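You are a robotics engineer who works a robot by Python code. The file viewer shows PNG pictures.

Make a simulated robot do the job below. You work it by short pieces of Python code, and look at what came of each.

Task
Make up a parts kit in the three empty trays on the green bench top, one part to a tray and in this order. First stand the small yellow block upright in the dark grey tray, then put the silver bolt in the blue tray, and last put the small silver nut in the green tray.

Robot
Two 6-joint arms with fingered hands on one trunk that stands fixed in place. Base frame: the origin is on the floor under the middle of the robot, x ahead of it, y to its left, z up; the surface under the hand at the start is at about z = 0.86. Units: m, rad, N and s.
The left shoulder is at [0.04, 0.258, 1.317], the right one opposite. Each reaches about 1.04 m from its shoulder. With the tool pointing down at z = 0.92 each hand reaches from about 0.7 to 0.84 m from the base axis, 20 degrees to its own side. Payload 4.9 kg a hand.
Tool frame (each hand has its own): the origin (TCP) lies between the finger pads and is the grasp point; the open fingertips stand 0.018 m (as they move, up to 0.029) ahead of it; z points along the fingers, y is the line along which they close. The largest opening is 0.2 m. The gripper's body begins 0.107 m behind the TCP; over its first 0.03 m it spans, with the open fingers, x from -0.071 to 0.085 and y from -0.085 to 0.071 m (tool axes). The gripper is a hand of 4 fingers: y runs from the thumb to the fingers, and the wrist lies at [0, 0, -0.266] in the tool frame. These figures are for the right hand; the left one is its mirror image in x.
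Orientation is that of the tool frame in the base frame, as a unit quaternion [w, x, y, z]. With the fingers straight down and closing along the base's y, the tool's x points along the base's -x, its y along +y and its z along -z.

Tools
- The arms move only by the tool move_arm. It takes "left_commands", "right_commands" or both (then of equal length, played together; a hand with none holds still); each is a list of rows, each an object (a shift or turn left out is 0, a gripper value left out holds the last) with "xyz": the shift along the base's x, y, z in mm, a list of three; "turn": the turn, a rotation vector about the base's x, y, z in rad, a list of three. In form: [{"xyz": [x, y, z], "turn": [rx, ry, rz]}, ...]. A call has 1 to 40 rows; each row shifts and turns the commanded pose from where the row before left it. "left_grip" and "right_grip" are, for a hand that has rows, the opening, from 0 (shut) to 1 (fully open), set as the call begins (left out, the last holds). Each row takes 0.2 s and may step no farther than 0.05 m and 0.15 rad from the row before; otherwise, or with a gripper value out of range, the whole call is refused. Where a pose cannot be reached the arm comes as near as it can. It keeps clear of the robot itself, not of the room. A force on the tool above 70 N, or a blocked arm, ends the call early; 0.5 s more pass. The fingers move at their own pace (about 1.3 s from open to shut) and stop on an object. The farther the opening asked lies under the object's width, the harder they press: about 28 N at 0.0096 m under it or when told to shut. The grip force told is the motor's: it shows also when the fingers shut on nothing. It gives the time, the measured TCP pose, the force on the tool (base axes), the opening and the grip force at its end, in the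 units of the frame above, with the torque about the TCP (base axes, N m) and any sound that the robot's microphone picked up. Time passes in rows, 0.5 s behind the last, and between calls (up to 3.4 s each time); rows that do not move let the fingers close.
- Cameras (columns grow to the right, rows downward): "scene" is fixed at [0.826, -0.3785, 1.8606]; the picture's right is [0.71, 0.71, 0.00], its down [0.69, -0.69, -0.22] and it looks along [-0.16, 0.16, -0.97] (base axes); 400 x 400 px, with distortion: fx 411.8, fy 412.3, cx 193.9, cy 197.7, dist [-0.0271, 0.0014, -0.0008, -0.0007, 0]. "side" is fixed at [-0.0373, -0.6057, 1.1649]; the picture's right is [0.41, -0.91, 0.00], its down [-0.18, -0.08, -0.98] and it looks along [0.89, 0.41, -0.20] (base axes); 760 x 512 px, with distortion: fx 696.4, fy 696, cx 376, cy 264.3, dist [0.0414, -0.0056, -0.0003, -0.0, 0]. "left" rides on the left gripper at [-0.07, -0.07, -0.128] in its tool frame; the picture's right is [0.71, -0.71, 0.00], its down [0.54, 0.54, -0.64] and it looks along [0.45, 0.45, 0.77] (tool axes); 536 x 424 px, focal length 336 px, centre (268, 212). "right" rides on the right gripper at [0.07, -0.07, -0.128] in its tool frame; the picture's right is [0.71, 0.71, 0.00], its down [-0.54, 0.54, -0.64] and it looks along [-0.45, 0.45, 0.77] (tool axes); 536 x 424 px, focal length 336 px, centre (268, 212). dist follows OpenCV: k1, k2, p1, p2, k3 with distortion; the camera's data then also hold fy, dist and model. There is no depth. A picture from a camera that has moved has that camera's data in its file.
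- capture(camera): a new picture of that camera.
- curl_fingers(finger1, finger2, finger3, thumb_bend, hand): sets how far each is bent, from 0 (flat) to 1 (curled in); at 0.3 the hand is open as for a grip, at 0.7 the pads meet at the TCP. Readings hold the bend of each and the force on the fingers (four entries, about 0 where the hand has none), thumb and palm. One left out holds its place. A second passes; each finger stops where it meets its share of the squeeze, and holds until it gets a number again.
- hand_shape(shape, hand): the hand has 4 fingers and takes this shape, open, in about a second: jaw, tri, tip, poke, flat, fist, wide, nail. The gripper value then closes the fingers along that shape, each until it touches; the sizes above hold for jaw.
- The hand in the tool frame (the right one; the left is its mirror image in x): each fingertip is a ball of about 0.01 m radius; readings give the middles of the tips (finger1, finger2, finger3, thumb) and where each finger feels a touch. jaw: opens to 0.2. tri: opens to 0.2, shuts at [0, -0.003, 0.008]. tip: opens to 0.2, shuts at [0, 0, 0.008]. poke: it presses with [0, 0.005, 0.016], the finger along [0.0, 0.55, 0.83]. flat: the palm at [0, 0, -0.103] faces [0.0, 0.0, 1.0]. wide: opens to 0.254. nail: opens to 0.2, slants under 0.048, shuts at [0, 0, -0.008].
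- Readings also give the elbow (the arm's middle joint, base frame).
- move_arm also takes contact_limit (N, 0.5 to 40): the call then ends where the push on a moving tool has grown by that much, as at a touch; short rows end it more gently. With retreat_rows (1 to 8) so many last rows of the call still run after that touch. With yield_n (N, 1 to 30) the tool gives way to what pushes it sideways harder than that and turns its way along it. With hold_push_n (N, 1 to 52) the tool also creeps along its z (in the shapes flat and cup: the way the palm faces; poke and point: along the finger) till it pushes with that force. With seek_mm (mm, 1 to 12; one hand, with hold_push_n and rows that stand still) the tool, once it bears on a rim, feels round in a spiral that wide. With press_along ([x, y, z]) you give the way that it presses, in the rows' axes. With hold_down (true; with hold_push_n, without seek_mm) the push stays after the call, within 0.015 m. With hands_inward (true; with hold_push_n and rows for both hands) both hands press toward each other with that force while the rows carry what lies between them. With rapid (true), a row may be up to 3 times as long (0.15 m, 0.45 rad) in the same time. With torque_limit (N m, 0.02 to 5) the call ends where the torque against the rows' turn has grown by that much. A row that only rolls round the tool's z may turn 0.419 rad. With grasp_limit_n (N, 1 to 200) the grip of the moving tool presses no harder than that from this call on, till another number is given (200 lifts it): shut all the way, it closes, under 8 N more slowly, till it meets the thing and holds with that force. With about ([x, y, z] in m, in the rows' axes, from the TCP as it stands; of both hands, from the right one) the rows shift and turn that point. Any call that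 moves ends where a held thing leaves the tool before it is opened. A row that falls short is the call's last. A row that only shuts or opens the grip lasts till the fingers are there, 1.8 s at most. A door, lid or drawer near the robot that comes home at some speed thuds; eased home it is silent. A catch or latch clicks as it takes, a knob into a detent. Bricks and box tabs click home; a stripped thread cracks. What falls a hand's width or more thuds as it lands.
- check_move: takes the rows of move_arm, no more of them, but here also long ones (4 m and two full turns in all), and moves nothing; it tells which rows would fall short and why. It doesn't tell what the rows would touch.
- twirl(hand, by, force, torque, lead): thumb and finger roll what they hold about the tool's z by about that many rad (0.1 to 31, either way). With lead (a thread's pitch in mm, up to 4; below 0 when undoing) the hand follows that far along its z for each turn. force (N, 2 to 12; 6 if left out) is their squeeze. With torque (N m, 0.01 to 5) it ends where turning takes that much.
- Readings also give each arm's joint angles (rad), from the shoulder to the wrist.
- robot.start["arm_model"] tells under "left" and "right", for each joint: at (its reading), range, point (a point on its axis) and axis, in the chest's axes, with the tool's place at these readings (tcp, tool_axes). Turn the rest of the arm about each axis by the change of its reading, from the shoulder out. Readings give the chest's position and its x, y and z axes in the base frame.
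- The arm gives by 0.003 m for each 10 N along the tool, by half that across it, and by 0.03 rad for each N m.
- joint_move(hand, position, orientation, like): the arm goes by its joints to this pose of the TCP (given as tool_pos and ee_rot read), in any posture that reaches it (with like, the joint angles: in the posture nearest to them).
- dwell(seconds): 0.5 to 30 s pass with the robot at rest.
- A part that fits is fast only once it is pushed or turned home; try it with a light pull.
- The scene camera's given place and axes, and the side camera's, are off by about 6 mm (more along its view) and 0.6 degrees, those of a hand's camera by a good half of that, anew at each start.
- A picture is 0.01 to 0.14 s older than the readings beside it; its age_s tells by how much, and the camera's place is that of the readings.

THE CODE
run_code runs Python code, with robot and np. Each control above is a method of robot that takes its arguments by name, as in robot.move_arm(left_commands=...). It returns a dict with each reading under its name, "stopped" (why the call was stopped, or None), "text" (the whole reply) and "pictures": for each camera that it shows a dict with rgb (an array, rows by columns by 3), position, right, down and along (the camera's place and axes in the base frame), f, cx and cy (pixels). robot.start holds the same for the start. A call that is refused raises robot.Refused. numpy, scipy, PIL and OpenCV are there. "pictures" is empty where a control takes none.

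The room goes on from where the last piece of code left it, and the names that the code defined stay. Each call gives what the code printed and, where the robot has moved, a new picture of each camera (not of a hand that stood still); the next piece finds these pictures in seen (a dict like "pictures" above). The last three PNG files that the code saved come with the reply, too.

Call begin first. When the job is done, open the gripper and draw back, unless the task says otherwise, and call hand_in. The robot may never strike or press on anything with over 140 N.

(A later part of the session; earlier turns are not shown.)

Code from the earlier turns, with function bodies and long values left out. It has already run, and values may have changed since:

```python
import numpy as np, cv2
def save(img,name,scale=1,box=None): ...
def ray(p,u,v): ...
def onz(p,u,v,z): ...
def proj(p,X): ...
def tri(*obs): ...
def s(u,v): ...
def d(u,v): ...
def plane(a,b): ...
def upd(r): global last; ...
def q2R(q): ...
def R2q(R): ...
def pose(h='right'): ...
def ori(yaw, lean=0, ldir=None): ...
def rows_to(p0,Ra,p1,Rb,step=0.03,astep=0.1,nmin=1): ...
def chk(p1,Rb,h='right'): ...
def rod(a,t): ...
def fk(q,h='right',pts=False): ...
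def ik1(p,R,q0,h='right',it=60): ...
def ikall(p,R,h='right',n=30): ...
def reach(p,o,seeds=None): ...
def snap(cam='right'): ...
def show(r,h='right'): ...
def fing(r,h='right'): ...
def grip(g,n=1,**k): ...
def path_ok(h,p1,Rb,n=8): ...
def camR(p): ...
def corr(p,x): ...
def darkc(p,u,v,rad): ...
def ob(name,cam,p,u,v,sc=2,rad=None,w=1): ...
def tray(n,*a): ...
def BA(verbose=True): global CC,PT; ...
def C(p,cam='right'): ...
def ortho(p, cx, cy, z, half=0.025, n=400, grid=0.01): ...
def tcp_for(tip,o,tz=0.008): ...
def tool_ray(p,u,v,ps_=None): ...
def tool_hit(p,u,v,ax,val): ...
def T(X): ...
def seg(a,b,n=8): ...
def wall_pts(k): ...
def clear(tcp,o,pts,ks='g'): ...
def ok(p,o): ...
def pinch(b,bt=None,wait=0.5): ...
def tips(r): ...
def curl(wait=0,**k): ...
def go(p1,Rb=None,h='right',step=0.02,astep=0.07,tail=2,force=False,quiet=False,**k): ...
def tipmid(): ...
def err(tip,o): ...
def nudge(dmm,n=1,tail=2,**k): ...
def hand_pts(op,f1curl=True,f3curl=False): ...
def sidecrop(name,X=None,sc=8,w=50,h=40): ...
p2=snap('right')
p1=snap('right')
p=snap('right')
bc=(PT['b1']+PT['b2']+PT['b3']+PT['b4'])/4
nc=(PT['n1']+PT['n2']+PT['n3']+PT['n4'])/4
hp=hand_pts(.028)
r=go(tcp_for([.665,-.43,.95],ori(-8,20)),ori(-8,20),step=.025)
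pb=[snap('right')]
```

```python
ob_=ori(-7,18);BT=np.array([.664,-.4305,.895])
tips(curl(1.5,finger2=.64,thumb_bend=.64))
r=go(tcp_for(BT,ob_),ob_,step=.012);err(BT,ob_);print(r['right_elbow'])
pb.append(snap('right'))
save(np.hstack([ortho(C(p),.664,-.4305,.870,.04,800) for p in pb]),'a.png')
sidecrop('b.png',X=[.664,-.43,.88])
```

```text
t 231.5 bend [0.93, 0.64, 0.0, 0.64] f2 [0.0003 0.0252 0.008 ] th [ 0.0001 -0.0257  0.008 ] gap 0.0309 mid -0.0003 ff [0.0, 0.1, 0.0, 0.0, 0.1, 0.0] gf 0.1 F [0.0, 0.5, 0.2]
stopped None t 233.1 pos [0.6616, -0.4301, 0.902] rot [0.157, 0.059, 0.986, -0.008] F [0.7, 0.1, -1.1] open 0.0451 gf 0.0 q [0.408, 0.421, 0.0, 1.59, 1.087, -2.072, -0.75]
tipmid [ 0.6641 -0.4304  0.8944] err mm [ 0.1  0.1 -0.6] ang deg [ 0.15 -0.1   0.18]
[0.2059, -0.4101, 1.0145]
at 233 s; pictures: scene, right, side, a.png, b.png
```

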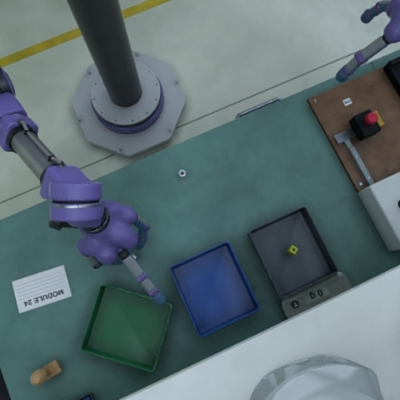

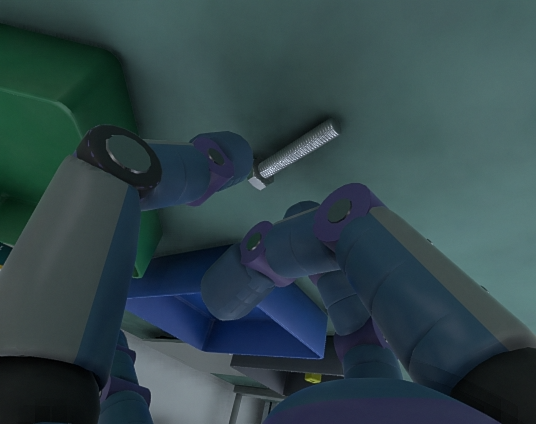

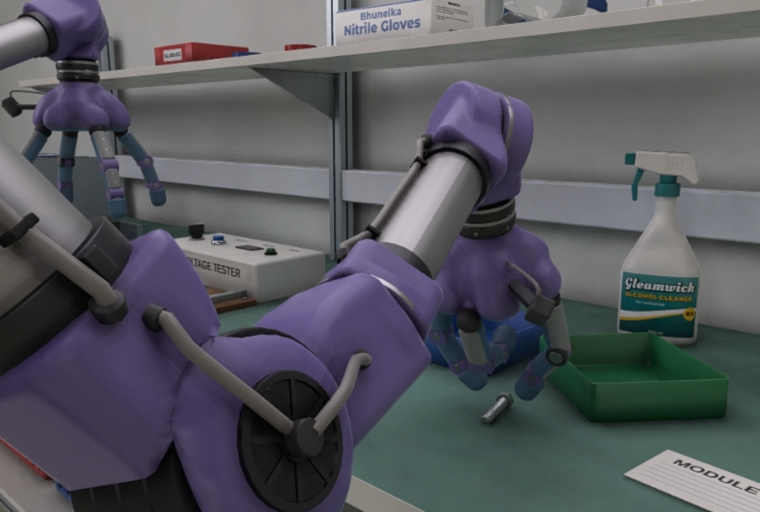

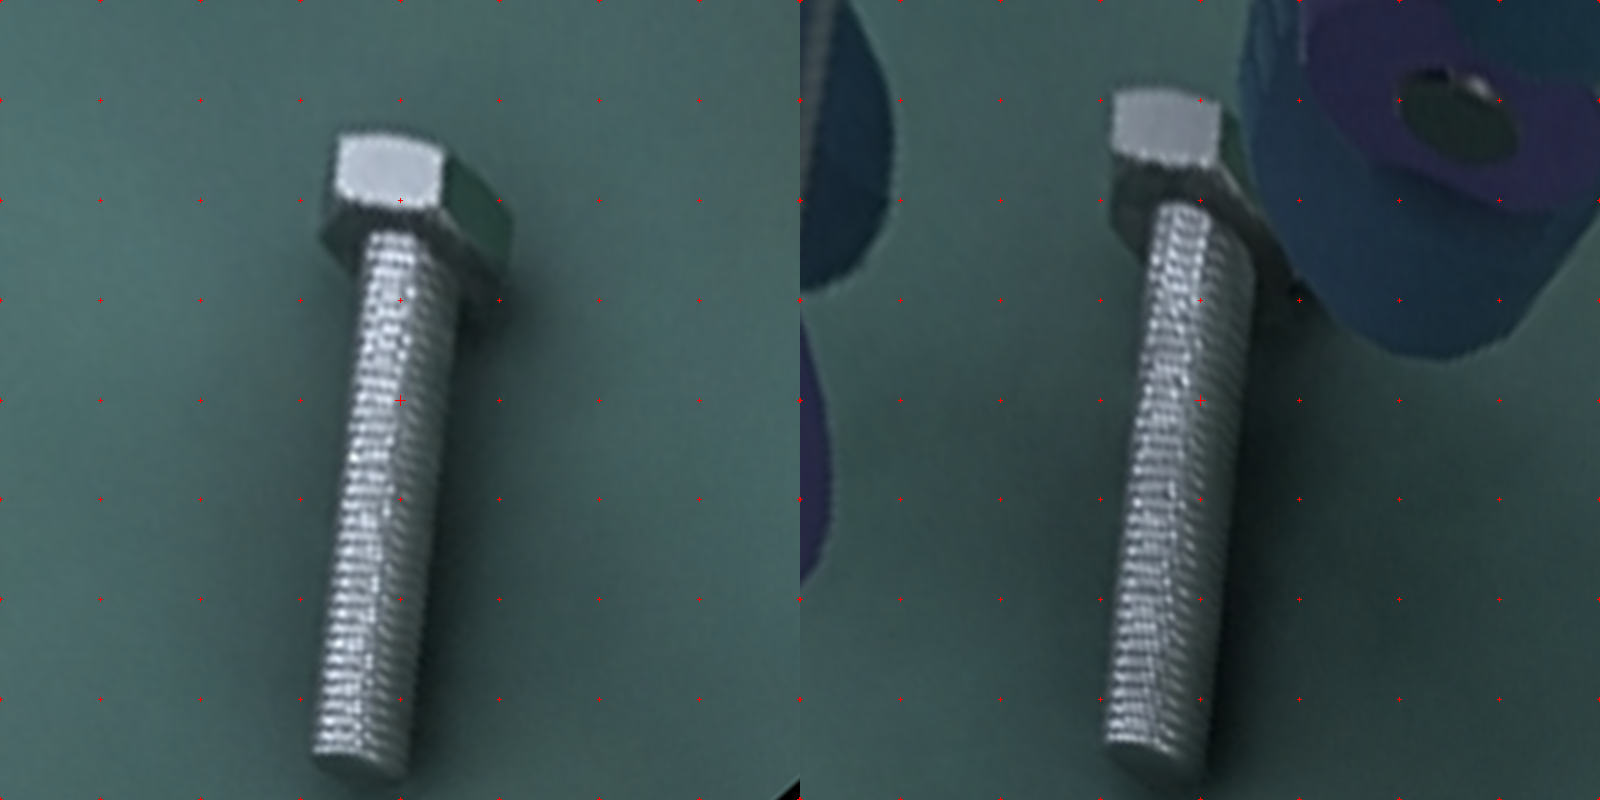

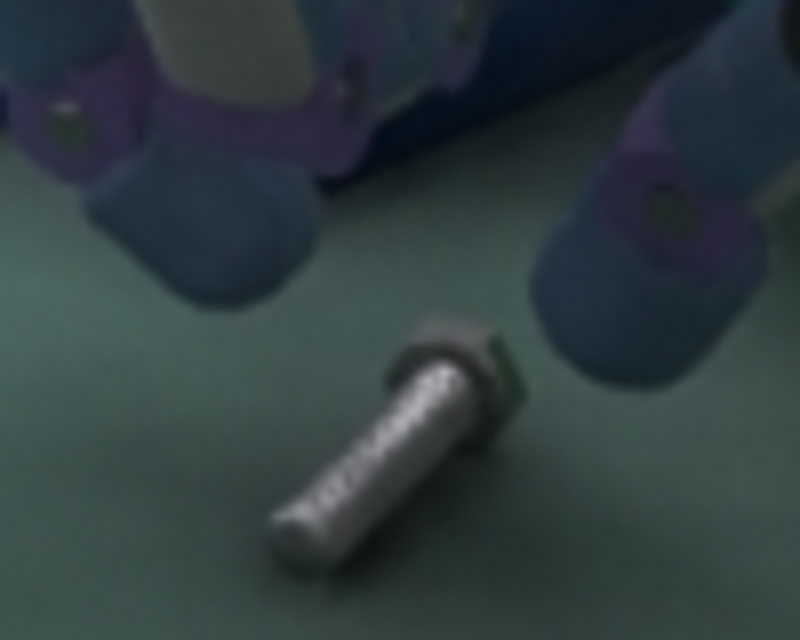

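```python
BT=np.array([.661,-.4299,.879])
r=go(tcp_for(BT,ob_),ob_,step=.004,contact_limit=3);err(BT,ob_)
for i in range(10):
    r=nudge([0,0,-1],tail=4)
    print(r['right_mean force'],r['right_finger forces'])
    if r['right_mean force'][2]>0.7 or max(r['right_finger forces'])>.5:break
tips(r);print(r['right_touch']);err(BT,ob_)
p1=snap('right');save(p1['rgb'][100:260,180:380],'a.png',4)
sidecrop('b.png')
```

```text
stopped None t 234.5 pos [0.6598, -0.4301, 0.8868] rot [0.155, 0.062, 0.986, -0.012] F [-0.6, 0.5, -0.1] open 0.0451 gf 0.1 q [0.389, 0.412, 0.0, 1.581, 1.052, -2.04, -0.77]
tipmid [ 0.6622 -0.4304  0.8792] err mm [ 1.2 -0.5  0.2] ang deg [-0.24  0.15 -0.24]
stopped None t 235.6 pos [0.6591, -0.4307, 0.8864] rot [0.155, 0.062, 0.986, -0.012] F [0.4, -0.2, 0.7] open 0.0451 gf 0.1 q [0.387, 0.41, 0.0, 1.58, 1.051, -2.037, -0.771]
[0.03, 0.16, 0.31] [0.1, 0.0, 0.0, 0.0, 0.1, 0.1]
stopped None t 236.7 pos [0.6597, -0.4295, 0.8846] rot [0.155, 0.062, 0.986, -0.012] F [-0.1, 0.1, 0.4] open 0.0451 gf 0.0 q [0.387, 0.41, 0.0, 1.58, 1.047, -2.033, -0.773]
[0.01, -0.29, -0.39] [0.1, 0.0, 0.0, 0.1, 0.0, 0.0]
stopped None t 237.8 pos [0.6587, -0.4292, 0.8845] rot [0.155, 0.062, 0.986, -0.012] F [-0.4, 1.1, -0.2] open 0.0451 gf 0.1 q [0.384, 0.408, 0.0, 1.581, 1.045, -2.032, -0.773]
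[-0.01, 0.36, -0.33] [0.0, 0.1, 0.1, 0.0, 0.0, 0.1]
stopped None t 238.9 pos [0.66, -0.4295, 0.8841] rot [0.155, 0.062, 0.986, -0.012] F [0.0, -0.5, -0.1] open 0.0451 gf 0.0 q [0.386, 0.408, 0.0, 1.576, 1.044, -2.028, -0.778]
[0.37, -0.13, 0.06] [0.0, 0.0, 0.0, 0.0, 0.0, 0.0]
stopped None t 240.0 pos [0.6579, -0.4305, 0.882] rot [0.155, 0.062, 0.986, -0.012] F [0.0, -0.4, 0.3] open 0.0451 gf 0.1 q [0.382, 0.41, 0.0, 1.578, 1.044, -2.025, -0.78]
[-0.25, -0.04, -0.06] [0.0, 0.0, 0.0, 0.0, 0.0, 0.0]
stopped None t 241.1 pos [0.6587, -0.4302, 0.8795] rot [0.155, 0.062, 0.986, -0.012] F [0.2, 0.5, -0.9] open 0.0451 gf 0.0 q [0.382, 0.41, 0.0, 1.576, 1.042, -2.021, -0.782]
[-0.04, 0.03, -0.18] [0.1, 0.0, 0.0, 0.0, 0.0, 0.0]
stopped None t 242.6 pos [0.6586, -0.4299, 0.8793] rot [0.155, 0.062, 0.986, -0.012] F [-0.7, 0.5, 2.8] open 0.0454 gf 1.4 q [0.38, 0.41, 0.0, 1.576, 1.04, -2.019, -0.782]
[-0.13, 0.1, 1.76] [0.0, 0.6, 0.0, 0.0, 1.7, 0.0]
t 242.6 bend [0.93, 0.64, 0.0, 0.64] f2 [-0.0021  0.0252  0.008 ] th [ 0.0001 -0.0257  0.008 ] gap 0.0309 mid -0.0003 ff [0.0, 0.6, 0.0, 0.0, 1.7, 0.0] gf 1.4 F [-0.7, 0.5, 2.8]
[None, [0.0049, 0.0236, 0.0213], None, [0.0056, -0.0257, 0.0198]]
tipmid [ 0.661  -0.4302  0.8717] err mm [ 0.  -0.3 -7.3] ang deg [-0.24  0.15 -0.24]
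at 243 s; pictures: scene, right, side, a.png, b.png
```

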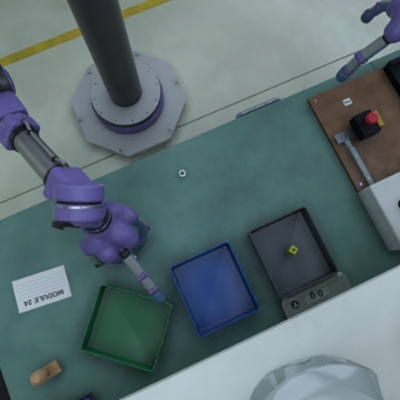

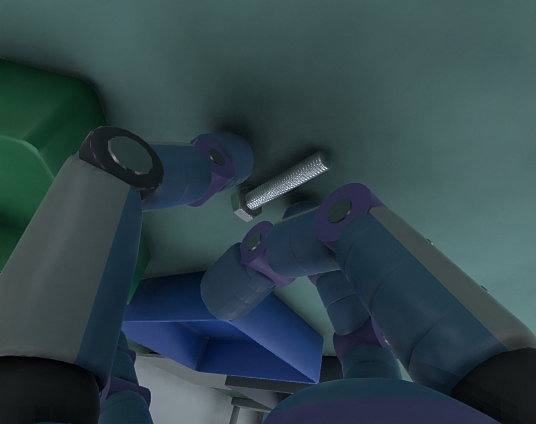

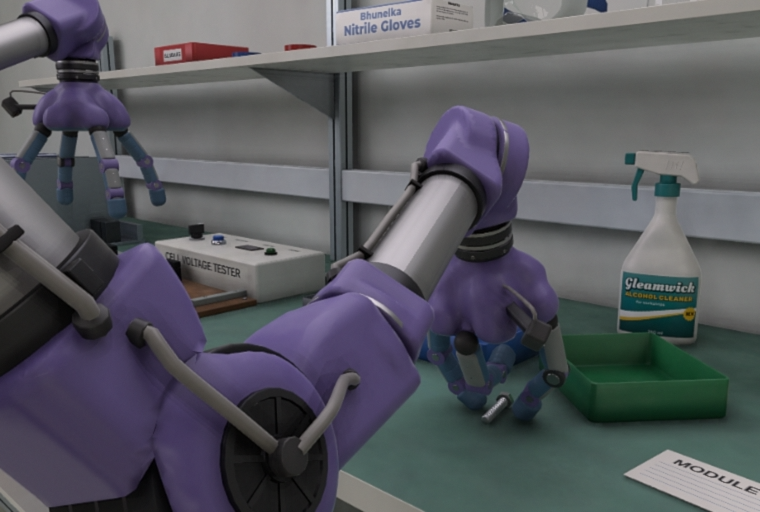

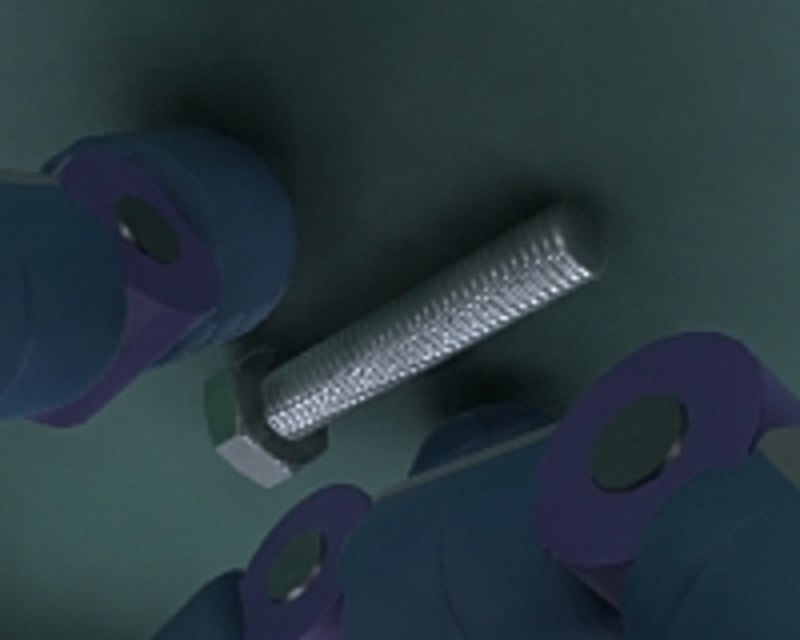

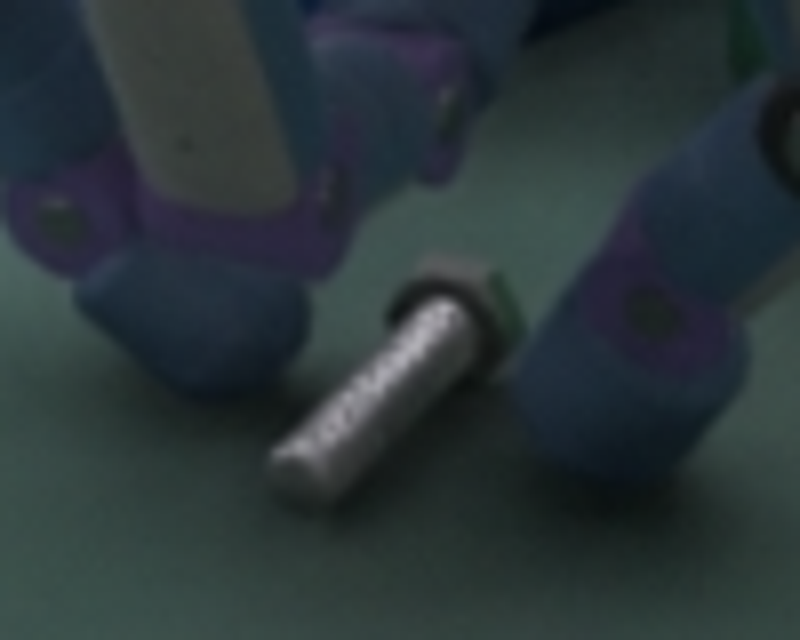

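```python
r=nudge([0,0,1.0],tail=4,grasp_limit_n=12);print(r['right_mean force'],r['right_finger forces'])
r=curl(2,finger2=.668,thumb_bend=.665);tips(r);print(r['right_touch'],r['right_mean force'])
p1=snap('right');save(p1['rgb'][100:260,180:380],'a.png',4)
sidecrop('b.png')
```

```text
stopped stopped in row 5 (right hand): the held thing left the tool; the commanded pose is now the measured one t 243.9 pos [0.6585, -0.4298, 0.8795] rot [0.155, 0.062, 0.986, -0.012] F [-0.9, 0.3, 0.0] open 0.0452 gf 0.1 q [0.38, 0.41, 0.0, 1.576, 1.042, -2.023, -0.78]
[0.38, 0.27, 1.7] [0.0, 0.1, 0.0, 0.0, 0.1, 0.0]
t 246.8 bend [0.93, 0.66, 0.0, 0.66] f2 [0.0002 0.0205 0.0089] th [ 0.0004 -0.0201  0.0078] gap 0.0206 mid 0.0002 ff [0.0, 0.0, 0.0, 0.1, 0.0, 0.1] gf 0.1 F [0.0, -0.7, -1.1]
Traceback (most recent call last):
  File "code43", line 3, in <module>
    r=curl(2,finger2=.668,thumb_bend=.665);tips(r);print(r['right_touch'],r['right_mean force'])
                                                         ~^^^^^^^^^^^^^^^
KeyError: 'right_touch'
at 247 s; pictures: scene, side
```

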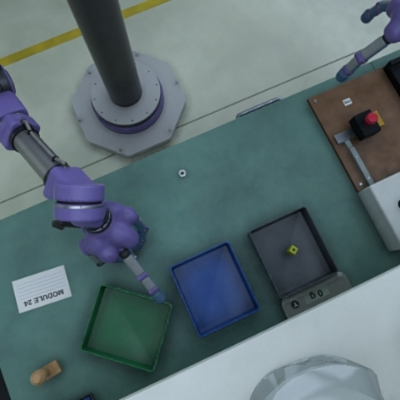

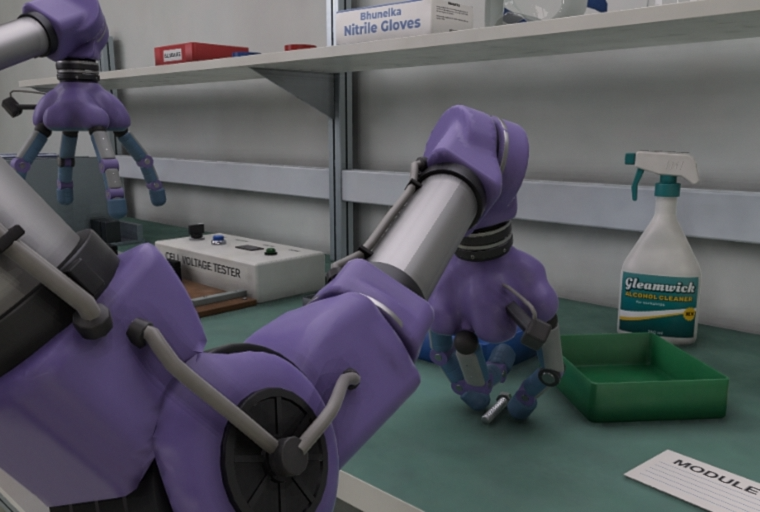

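```python
r=curl(2,finger2=.678,thumb_bend=.674);tips(r);print(r.get('right_touch'),r['right_mean force'])
p1=snap('right')
r=curl(2,finger2=.72,thumb_bend=.72);tips(r);print(r.get('right_touch'),r['right_mean force'])
r=upd(robot.dwell(seconds=1));tips(r);show(r);print(r.get('right_touch'),r['right_mean force'])
p2=snap('right');save(np.hstack([p1['rgb'][100:260,180:380],p2['rgb'][100:260,180:380]]),'a.png',4)
sidecrop('b.png')
```

```text
t 249.7 bend [0.93, 0.67, 0.0, 0.67] f2 [0.     0.0171 0.0084] th [-0.0008 -0.0165  0.0076] gap 0.0136 mid 0.0003 ff [0.0, 0.0, 0.1, 0.0, 0.0, 0.0] gf 0.0 F [-0.1, 0.6, 0.4]
None [-0.02, 0.27, -0.14]
t 253.0 bend [0.93, 0.67, 0.0, 0.73] f2 [-0.0003  0.0161  0.0094] th [ 0.     -0.0018  0.003 ] gap -0.0021 mid 0.0072 ff [0.0, 5.0, 0.1, 0.0, 3.8, 0.0] gf 5.0 F [-0.1, 0.3, 3.2]
[None, [0.0021, 0.0112, 0.016], None, [0.0041, 0.0014, 0.0122]] [-0.49, -0.07, 3.07]
t 254.0 bend [0.93, 0.67, 0.0, 0.73] f2 [-0.0003  0.0161  0.0094] th [ 0.     -0.0018  0.003 ] gap -0.0021 mid 0.0072 ff [0.0, 5.1, 0.0, 0.0, 4.0, 0.1] gf 4.8 F [-0.5, 0.4, 3.0]
stopped None t 254.0 pos [0.6586, -0.4298, 0.8825] rot [0.156, 0.061, 0.986, -0.01] F [-0.5, 0.4, 3.0] open 0.0351 gf 4.8 q [0.382, 0.41, 0.0, 1.58, 1.045, -2.025, -0.778]
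[None, [0.0021, 0.0109, 0.0157], None, [0.0037, 0.0016, 0.0126]] [-0.79, -0.11, 3.02]
at 254 s; pictures: scene, right, side, a.png, b.png
```

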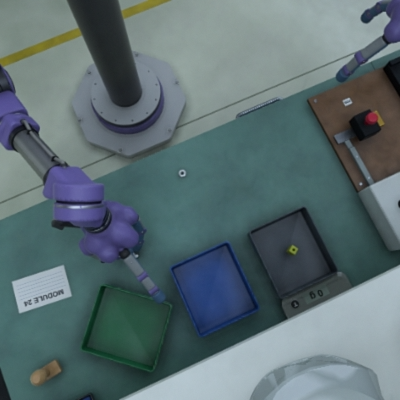

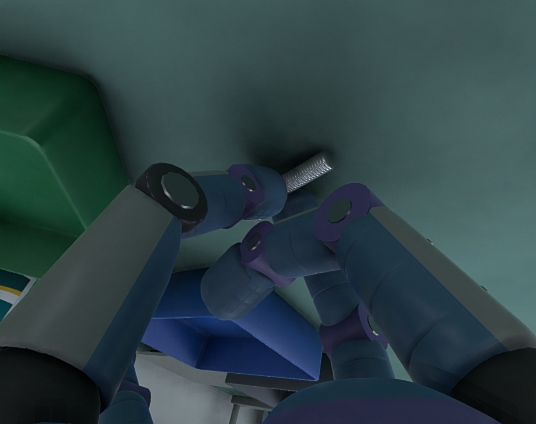

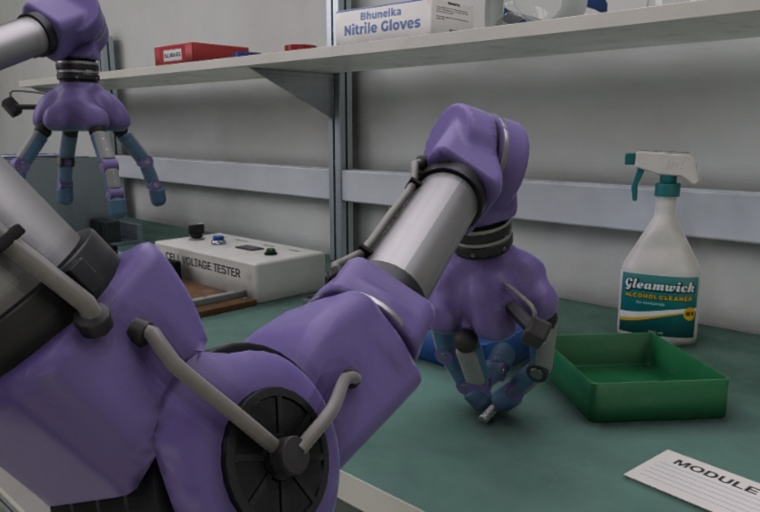

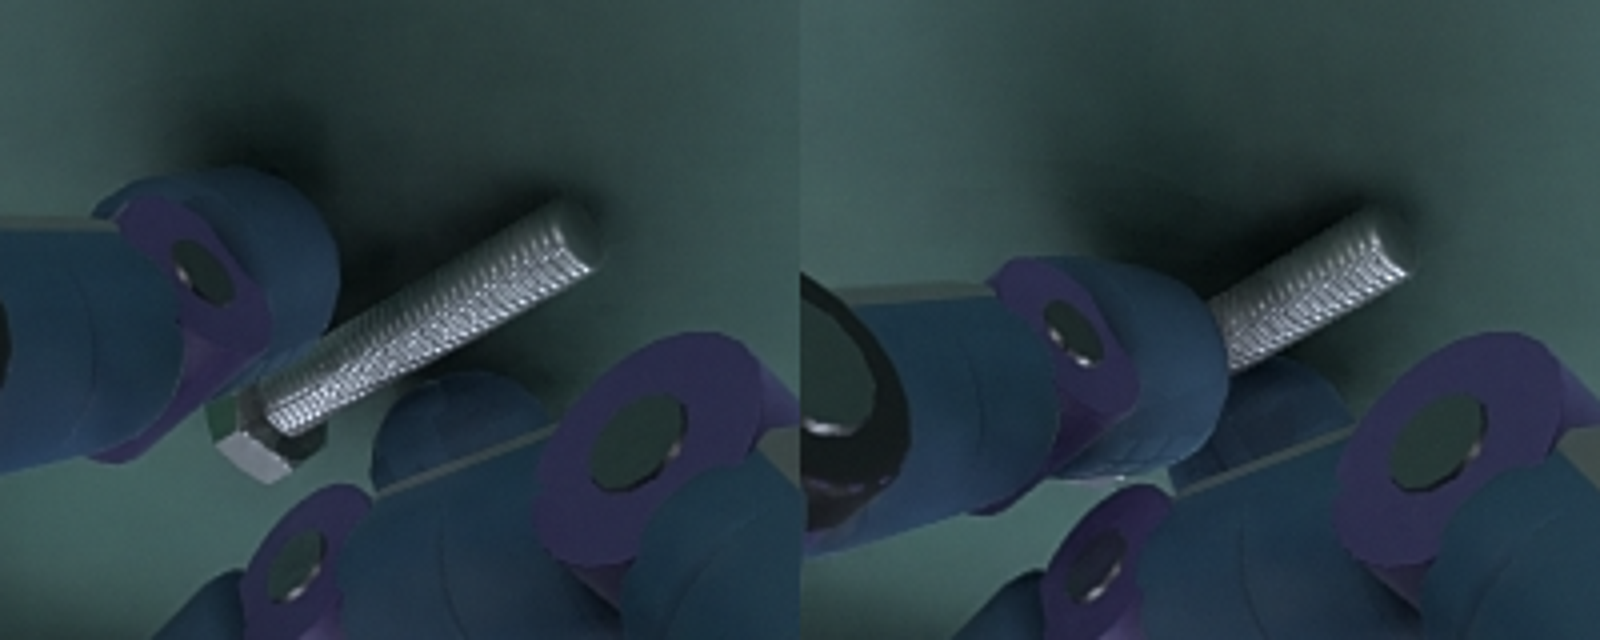

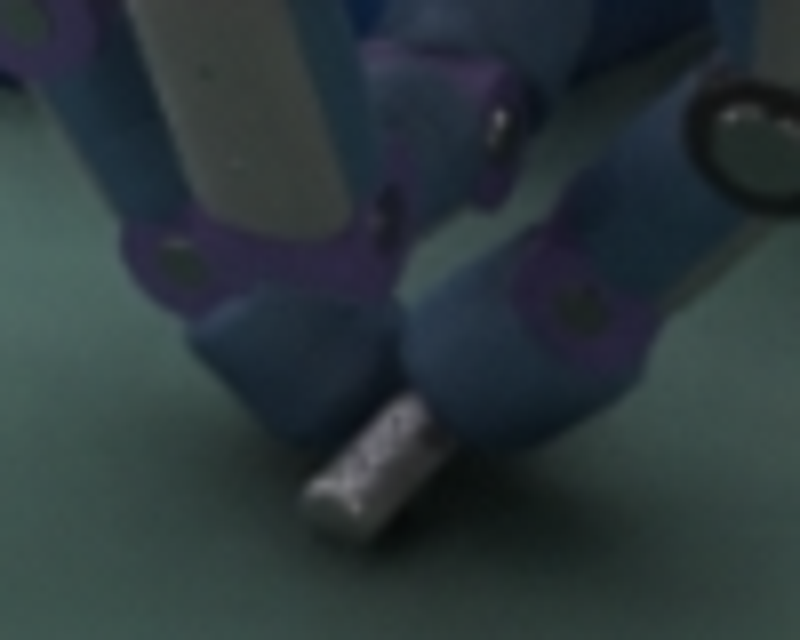

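```python
r=curl(2.5,finger2=.65,thumb_bend=.65);tips(r);show(r);print(r.get('right_touch'),r['right_mean force'])
p1=snap('right');tm=tipmid();print(tm)
save(np.hstack([ortho(C(p1),tm[0],tm[1],.869,.04,640),cv2.resize(p1['rgb'][100:260,180:380],None,fx=4,fy=4,interpolation=cv2.INTER_CUBIC)]),'a.png')
sidecrop('b.png')
```

```text
t 257.7 bend [0.93, 0.66, 0.0, 0.66] f2 [-0.0004  0.0178  0.0094] th [-0.0004 -0.0235  0.0098] gap 0.0213 mid -0.0029 ff [0.0, 3.1, 0.0, 0.0, 0.0, 0.1] gf 1.6 F [0.3, -0.1, 2.5]
stopped None t 257.7 pos [0.6587, -0.4297, 0.8822] rot [0.156, 0.061, 0.986, -0.01] F [0.3, -0.1, 2.5] open 0.0457 gf 1.6 q [0.382, 0.412, 0.0, 1.578, 1.047, -2.023, -0.778]
[None, [0.0063, 0.0167, 0.0209], None, None] [0.33, -0.28, 3.54]
[ 0.6617 -0.4329  0.8732]
at 258 s; pictures: scene, right, side, a.png, b.png
```

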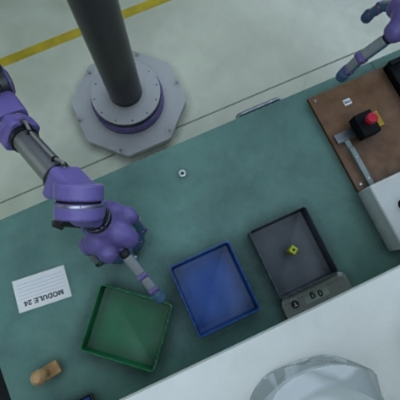

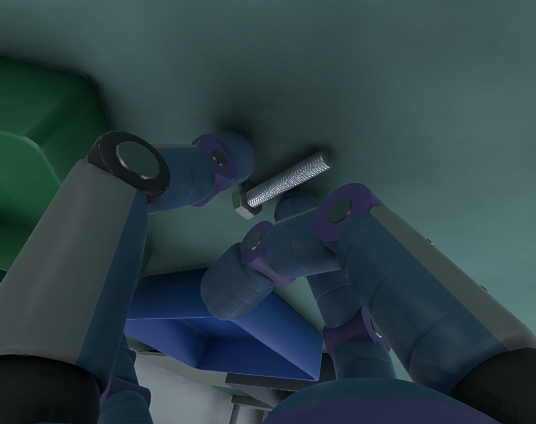

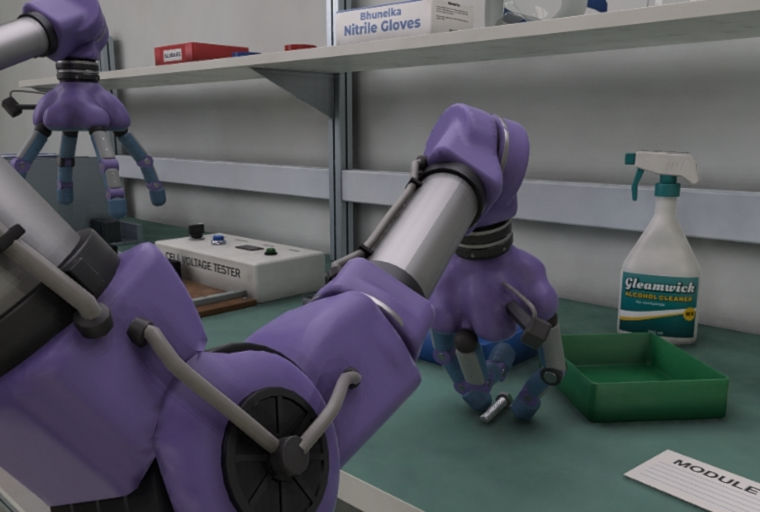

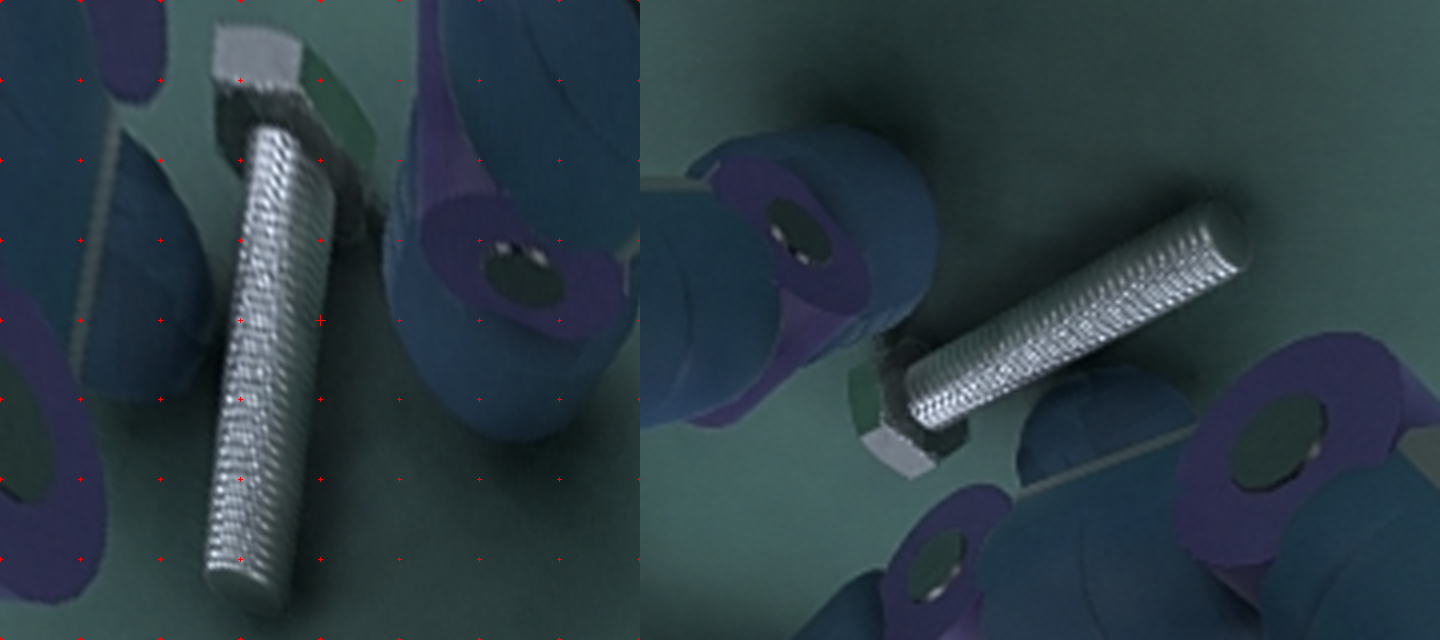

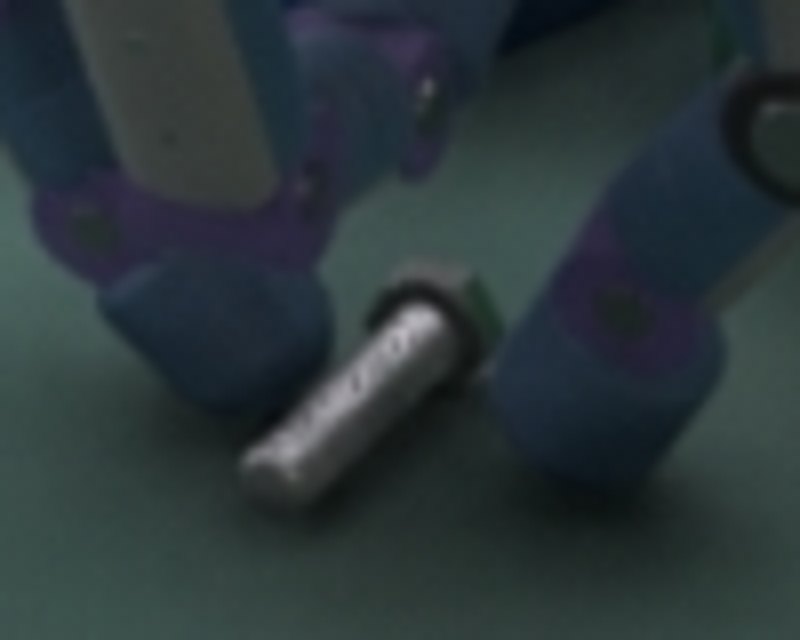

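```python
r=nudge([0,0,2.5],tail=3);tips(r)
r=nudge([0,1.8,0],tail=3);tips(r)
r=curl(2,finger2=.676,thumb_bend=.68);tips(r);print(r.get('right_touch'),r['right_mean force'])
for i in range(8):
    r=nudge([0,0,-.8],tail=4)
    print(r['right_mean force'],r['right_finger forces'],r.get('right_touch'))
    if r['right_mean force'][2]>2.0:break
p1=snap('right')
r=curl(2.5,finger2=.705);tips(r);show(r);print(r.get('right_touch'),r['right_mean force'])
p2=snap('right');save(np.hstack([p1['rgb'][100:260,180:380],p2['rgb'][100:260,180:380]]),'a.png',4)
sidecrop('b.png')
```

```text
stopped None t 259.0 pos [0.6585, -0.43, 0.8829] rot [0.156, 0.062, 0.986, -0.012] F [-0.2, -0.2, 0.4] open 0.0449 gf 0.0 q [0.382, 0.41, 0.0, 1.58, 1.045, -2.028, -0.777]
t 259.0 bend [0.93, 0.66, 0.0, 0.65] f2 [0.0005 0.0194 0.0101] th [ 0.     -0.0229  0.0096] gap 0.0223 mid -0.0017 ff [0.0, 0.0, 0.1, 0.1, 0.0, 0.0] gf 0.0 F [-0.2, -0.2, 0.4]
stopped None t 260.0 pos [0.6587, -0.4289, 0.883] rot [0.156, 0.062, 0.986, -0.012] F [0.0, -0.2, 0.1] open 0.0435 gf 0.1 q [0.382, 0.407, 0.0, 1.581, 1.044, -2.03, -0.775]
t 260.0 bend [0.93, 0.64, 0.0, 0.65] f2 [0.0001 0.0231 0.0091] th [-0.0001 -0.0225  0.0079] gap 0.0256 mid 0.0003 ff [0.1, 0.0, 0.1, 0.0, 0.1, 0.1] gf 0.1 F [0.0, -0.2, 0.1]
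t 263.3 bend [0.93, 0.67, 0.0, 0.68] f2 [-0.0001  0.017   0.007 ] th [ 0.001  -0.0108  0.0053] gap 0.0078 mid 0.0031 ff [0.0, 0.1, 0.0, 0.0, 0.0, 0.0] gf 0.0 F [-0.4, 0.1, 0.5]
None [-0.08, 0.24, -0.16]
stopped None t 264.3 pos [0.6587, -0.4289, 0.883] rot [0.156, 0.062, 0.986, -0.012] F [0.5, -0.3, 0.0] open 0.0375 gf 0.1 q [0.382, 0.407, 0.0, 1.581, 1.044, -2.03, -0.775]
[-0.1, -0.05, 0.38] [0.0, 0.0, 0.1, 0.1, 0.0, 0.1] None
stopped None t 265.4 pos [0.6578, -0.4286, 0.8823] rot [0.156, 0.062, 0.986, -0.012] F [-0.3, 0.0, 0.1] open 0.0375 gf 0.1 q [0.382, 0.407, 0.0, 1.58, 1.042, -2.028, -0.777]
[0.17, -0.08, 0.14] [0.0, 0.0, 0.0, 0.0, 0.0, 0.0] None
stopped None t 266.5 pos [0.6582, -0.4273, 0.8814] rot [0.156, 0.062, 0.986, -0.012] F [0.4, 0.2, 0.2] open 0.0375 gf 0.1 q [0.38, 0.407, 0.0, 1.58, 1.04, -2.025, -0.778]
[0.02, 0.46, 0.07] [0.0, 0.0, 0.0, 0.0, 0.0, 0.1] None
stopped None t 267.7 pos [0.6581, -0.4272, 0.8809] rot [0.156, 0.062, 0.986, -0.012] F [0.1, -0.3, 1.0] open 0.0375 gf 0.1 q [0.38, 0.407, 0.0, 1.578, 1.04, -2.023, -0.78]
[-0.06, 0.18, 1.17] [0.0, 0.9, 0.0, 0.0, 0.1, 0.0] [None, [0.0057, 0.0142, 0.0188], None, None]
stopped None t 269.2 pos [0.658, -0.4278, 0.8813] rot [0.156, 0.062, 0.986, -0.012] F [0.1, -1.0, 0.7] open 0.0375 gf 0.5 q [0.38, 0.407, 0.0, 1.578, 1.038, -2.021, -0.78]
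[0.2, 0.1, 1.97] [0.1, 1.6, 0.1, 0.0, 0.1, 0.0] [None, [0.0055, 0.0163, 0.0193], None, None]
stopped None t 270.7 pos [0.6574, -0.4284, 0.8795] rot [0.156, 0.061, 0.986, -0.012] F [0.4, -1.2, 2.6] open 0.038 gf 1.5 q [0.379, 0.405, 0.0, 1.58, 1.037, -2.021, -0.78]
[0.03, -0.11, 3.18] [0.0, 2.4, 0.1, 0.1, 0.0, 0.0] [None, [0.006, 0.0149, 0.019], None, None]
t 274.5 bend [0.93, 0.7, 0.0, 0.68] f2 [0.0007 0.0089 0.0078] th [ 0.     -0.0105  0.0054] gap -0.0006 mid -0.0008 ff [0.1, 2.5, 0.0, 0.0, 5.3, 0.1] gf 3.3 F [-1.3, -0.1, 5.7]
stopped None t 274.5 pos [0.658, -0.4272, 0.8803] rot [0.156, 0.062, 0.986, -0.011] F [-1.3, -0.1, 5.7] open 0.0383 gf 3.3 q [0.38, 0.405, 0.0, 1.581, 1.037, -2.023, -0.778]
[None, [0.0028, 0.0019, 0.0119], None, [0.0012, -0.0061, 0.0116]] [-0.35, 0.3, 4.85]
at 274 s; pictures: scene, right, side, a.png, b.png
```

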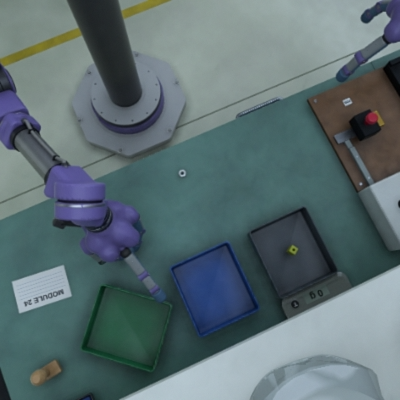

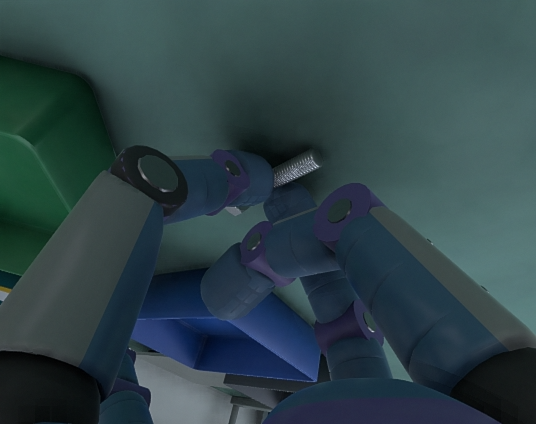

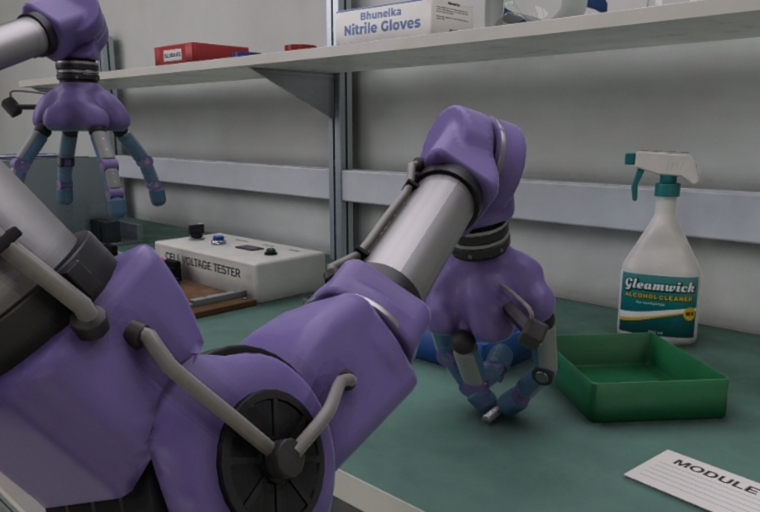

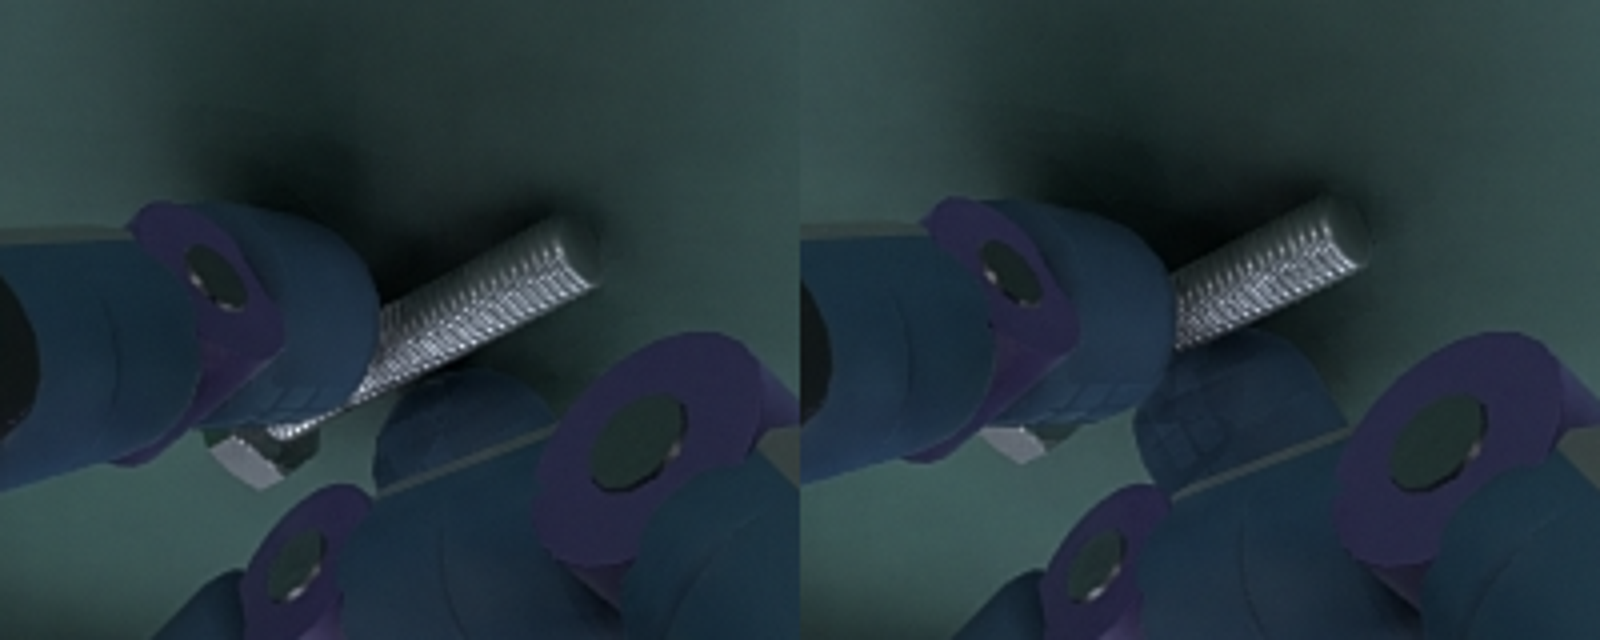

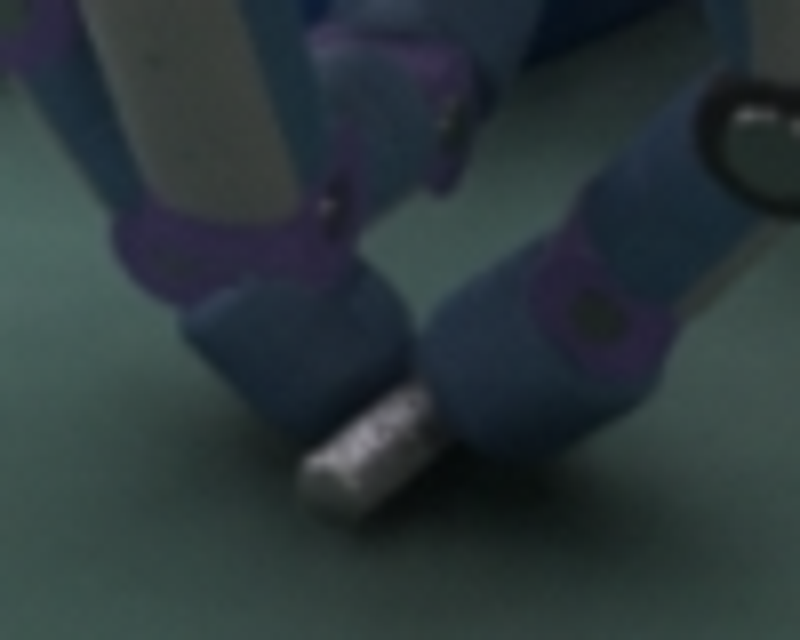

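```python
r=curl(0.5,finger2=.66,thumb_bend=.66);tips(r)
r=nudge([0,0,4],n=2,tail=3);tips(r)
r=curl(2,finger2=.63,thumb_bend=.63);tips(r)
r=nudge([0,0,40],n=5);
r=go([.69,-.39,1.0],ori(-7,14),step=.02)
pb.append(snap('right'));save(ortho(C(pb[-1]),.661,-.43,.869,.04,640),'a.png')
r=upd(robot.hand_shape(shape='nail',hand='right'));r=upd(robot.dwell(seconds=2));fing(r)
ims=[]
for g in (.3,.24,.18,.14,.10,.085,.05,0.0):
    r=grip(g,3);fing(r)
    if g in(.24,.10,0.0):
        sp=snap('side');u,v=proj(C(sp,'side'),pose()[0]);ims.append(sp['rgb'][int(v)-60:int(v)+30,int(u)-50:int(u)+50])
save(np.hstack(ims),'b.png',5)
```

```text
t 276.3 bend [0.93, 0.66, 0.0, 0.66] f2 [0.0006 0.0185 0.0073] th [-0.0002 -0.0166  0.0053] gap 0.0151 mid 0.0009 ff [0.1, 3.0, 0.0, 0.0, 0.0, 0.1] gf 1.5 F [0.1, -1.1, 2.8]
stopped None t 277.5 pos [0.658, -0.4288, 0.8821] rot [0.155, 0.061, 0.986, -0.011] F [-0.3, 0.8, -0.1] open 0.043 gf 0.1 q [0.382, 0.408, 0.0, 1.581, 1.044, -2.03, -0.775]
t 277.5 bend [0.93, 0.66, 0.0, 0.66] f2 [0.001  0.0204 0.008 ] th [ 0.0007 -0.0186  0.0084] gap 0.0190 mid 0.0009 ff [0.0, 0.0, 0.1, 0.0, 0.0, 0.0] gf 0.1 F [-0.3, 0.8, -0.1]
t 280.6 bend [0.93, 0.63, 0.0, 0.63] f2 [-0.0001  0.0268  0.0086] th [-0.0003 -0.0267  0.0083] gap 0.0335 mid 0.0000 ff [0.2, 0.0, 0.0, 0.1, 0.0, 0.0] gf 0.0 F [-0.4, 0.6, -0.3]
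stopped None t 282.1 pos [0.6592, -0.428, 0.9223] rot [0.155, 0.061, 0.986, -0.011] F [-1.1, -0.1, -0.1] open 0.0459 gf 0.1 q [0.422, 0.426, 0.0, 1.625, 1.136, -2.154, -0.688]
stopped None t 283.6 pos [0.6892, -0.3896, 1.0012] rot [0.121, 0.062, 0.991, -0.007] F [0.0, 0.2, -0.2] open 0.0459 gf 0.2 q [0.654, 0.297, 0.0, 1.531, 1.272, -2.534, -0.463]
nail open 0.2003 bend [0.0, 0.3, 0.0, 0.3] tips [[0.1457, -0.0001, -0.0126], [-0.0005, 0.1108, 0.0078], [-0.1456, 0.0005, -0.0133], [-0.0002, -0.1105, 0.0092]] ff [0.0, 0.0, 0.0, 0.0, 0.1, 0.1] gf 0.1
nail open 0.0586 bend [0.0, 0.6, 0.0, 0.53] tips [[0.1457, -0.0001, -0.0126], [0.0002, 0.0387, -0.0002], [-0.1446, -0.0002, -0.013], [0.0004, -0.0392, 0.0003]] ff [0.0, 0.1, 0.0, 0.1, 0.0, 0.0] gf 0.0
nail open 0.0483 bend [0.0, 0.65, 0.0, 0.55] tips [[0.1435, 0.0004, -0.0103], [-0.0003, 0.0343, -0.0085], [-0.1454, 0.0002, -0.0144], [0.0006, -0.034, -0.0083]] ff [0.1, 0.0, 0.1, 0.0, 0.0, 0.0] gf 0.0
nail open 0.0354 bend [0.0, 0.68, 0.0, 0.58] tips [[0.1436, 0.0002, -0.0107], [0.0, 0.0288, -0.0073], [-0.1454, 0.0002, -0.0144], [-0.0007, -0.0275, -0.008]] ff [0.0, 0.0, 0.0, 0.0, 0.0, 0.0] gf 0.0
nail open 0.0291 bend [0.0, 0.7, 0.0, 0.59] tips [[0.1437, -0.0003, -0.0118], [0.0005, 0.0241, -0.0079], [-0.1462, -0.0003, -0.0135], [0.0003, -0.0236, -0.0085]] ff [0.0, 0.0, 0.0, 0.0, 0.1, 0.0] gf 0.1
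nail open 0.0206 bend [0.0, 0.72, 0.0, 0.61] tips [[0.1474, 0.0006, -0.0141], [-0.0007, 0.0189, -0.0079], [-0.1449, 0.0001, -0.0106], [-0.0006, -0.0192, -0.0081]] ff [0.1, 0.1, 0.0, 0.0, 0.1, 0.0] gf 0.0
nail open 0.0162 bend [0.0, 0.73, 0.0, 0.62] tips [[0.1458, 0.0, -0.0128], [0.0, 0.0162, -0.0081], [-0.1454, 0.0, -0.0131], [0.0004, -0.018, -0.008]] ff [0.0, 0.0, 0.1, 0.0, 0.1, 0.0] gf 0.0
nail open 0.0098 bend [0.0, 0.73, 0.0, 0.63] tips [[0.1437, 0.0002, -0.0113], [-0.0004, 0.0144, -0.0083], [-0.1458, 0.0001, -0.0132], [0.0002, -0.0152, -0.0082]] ff [0.0, 0.1, 0.0, 0.0, 0.0, 0.0] gf 0.0
nail open 0.0001 bend [0.15, 0.75, 0.14, 0.88] tips [[0.1313, 0.0011, -0.0021], [0.0, 0.007, -0.009], [-0.133, 0.0003, -0.0025], [0.0, -0.0063, -0.0085]] ff [0.0, 0.0, 0.0, 0.1, 0.0, 0.1] gf 11.9
at 301 s; pictures: scene, right, side, a.png, b.png
```

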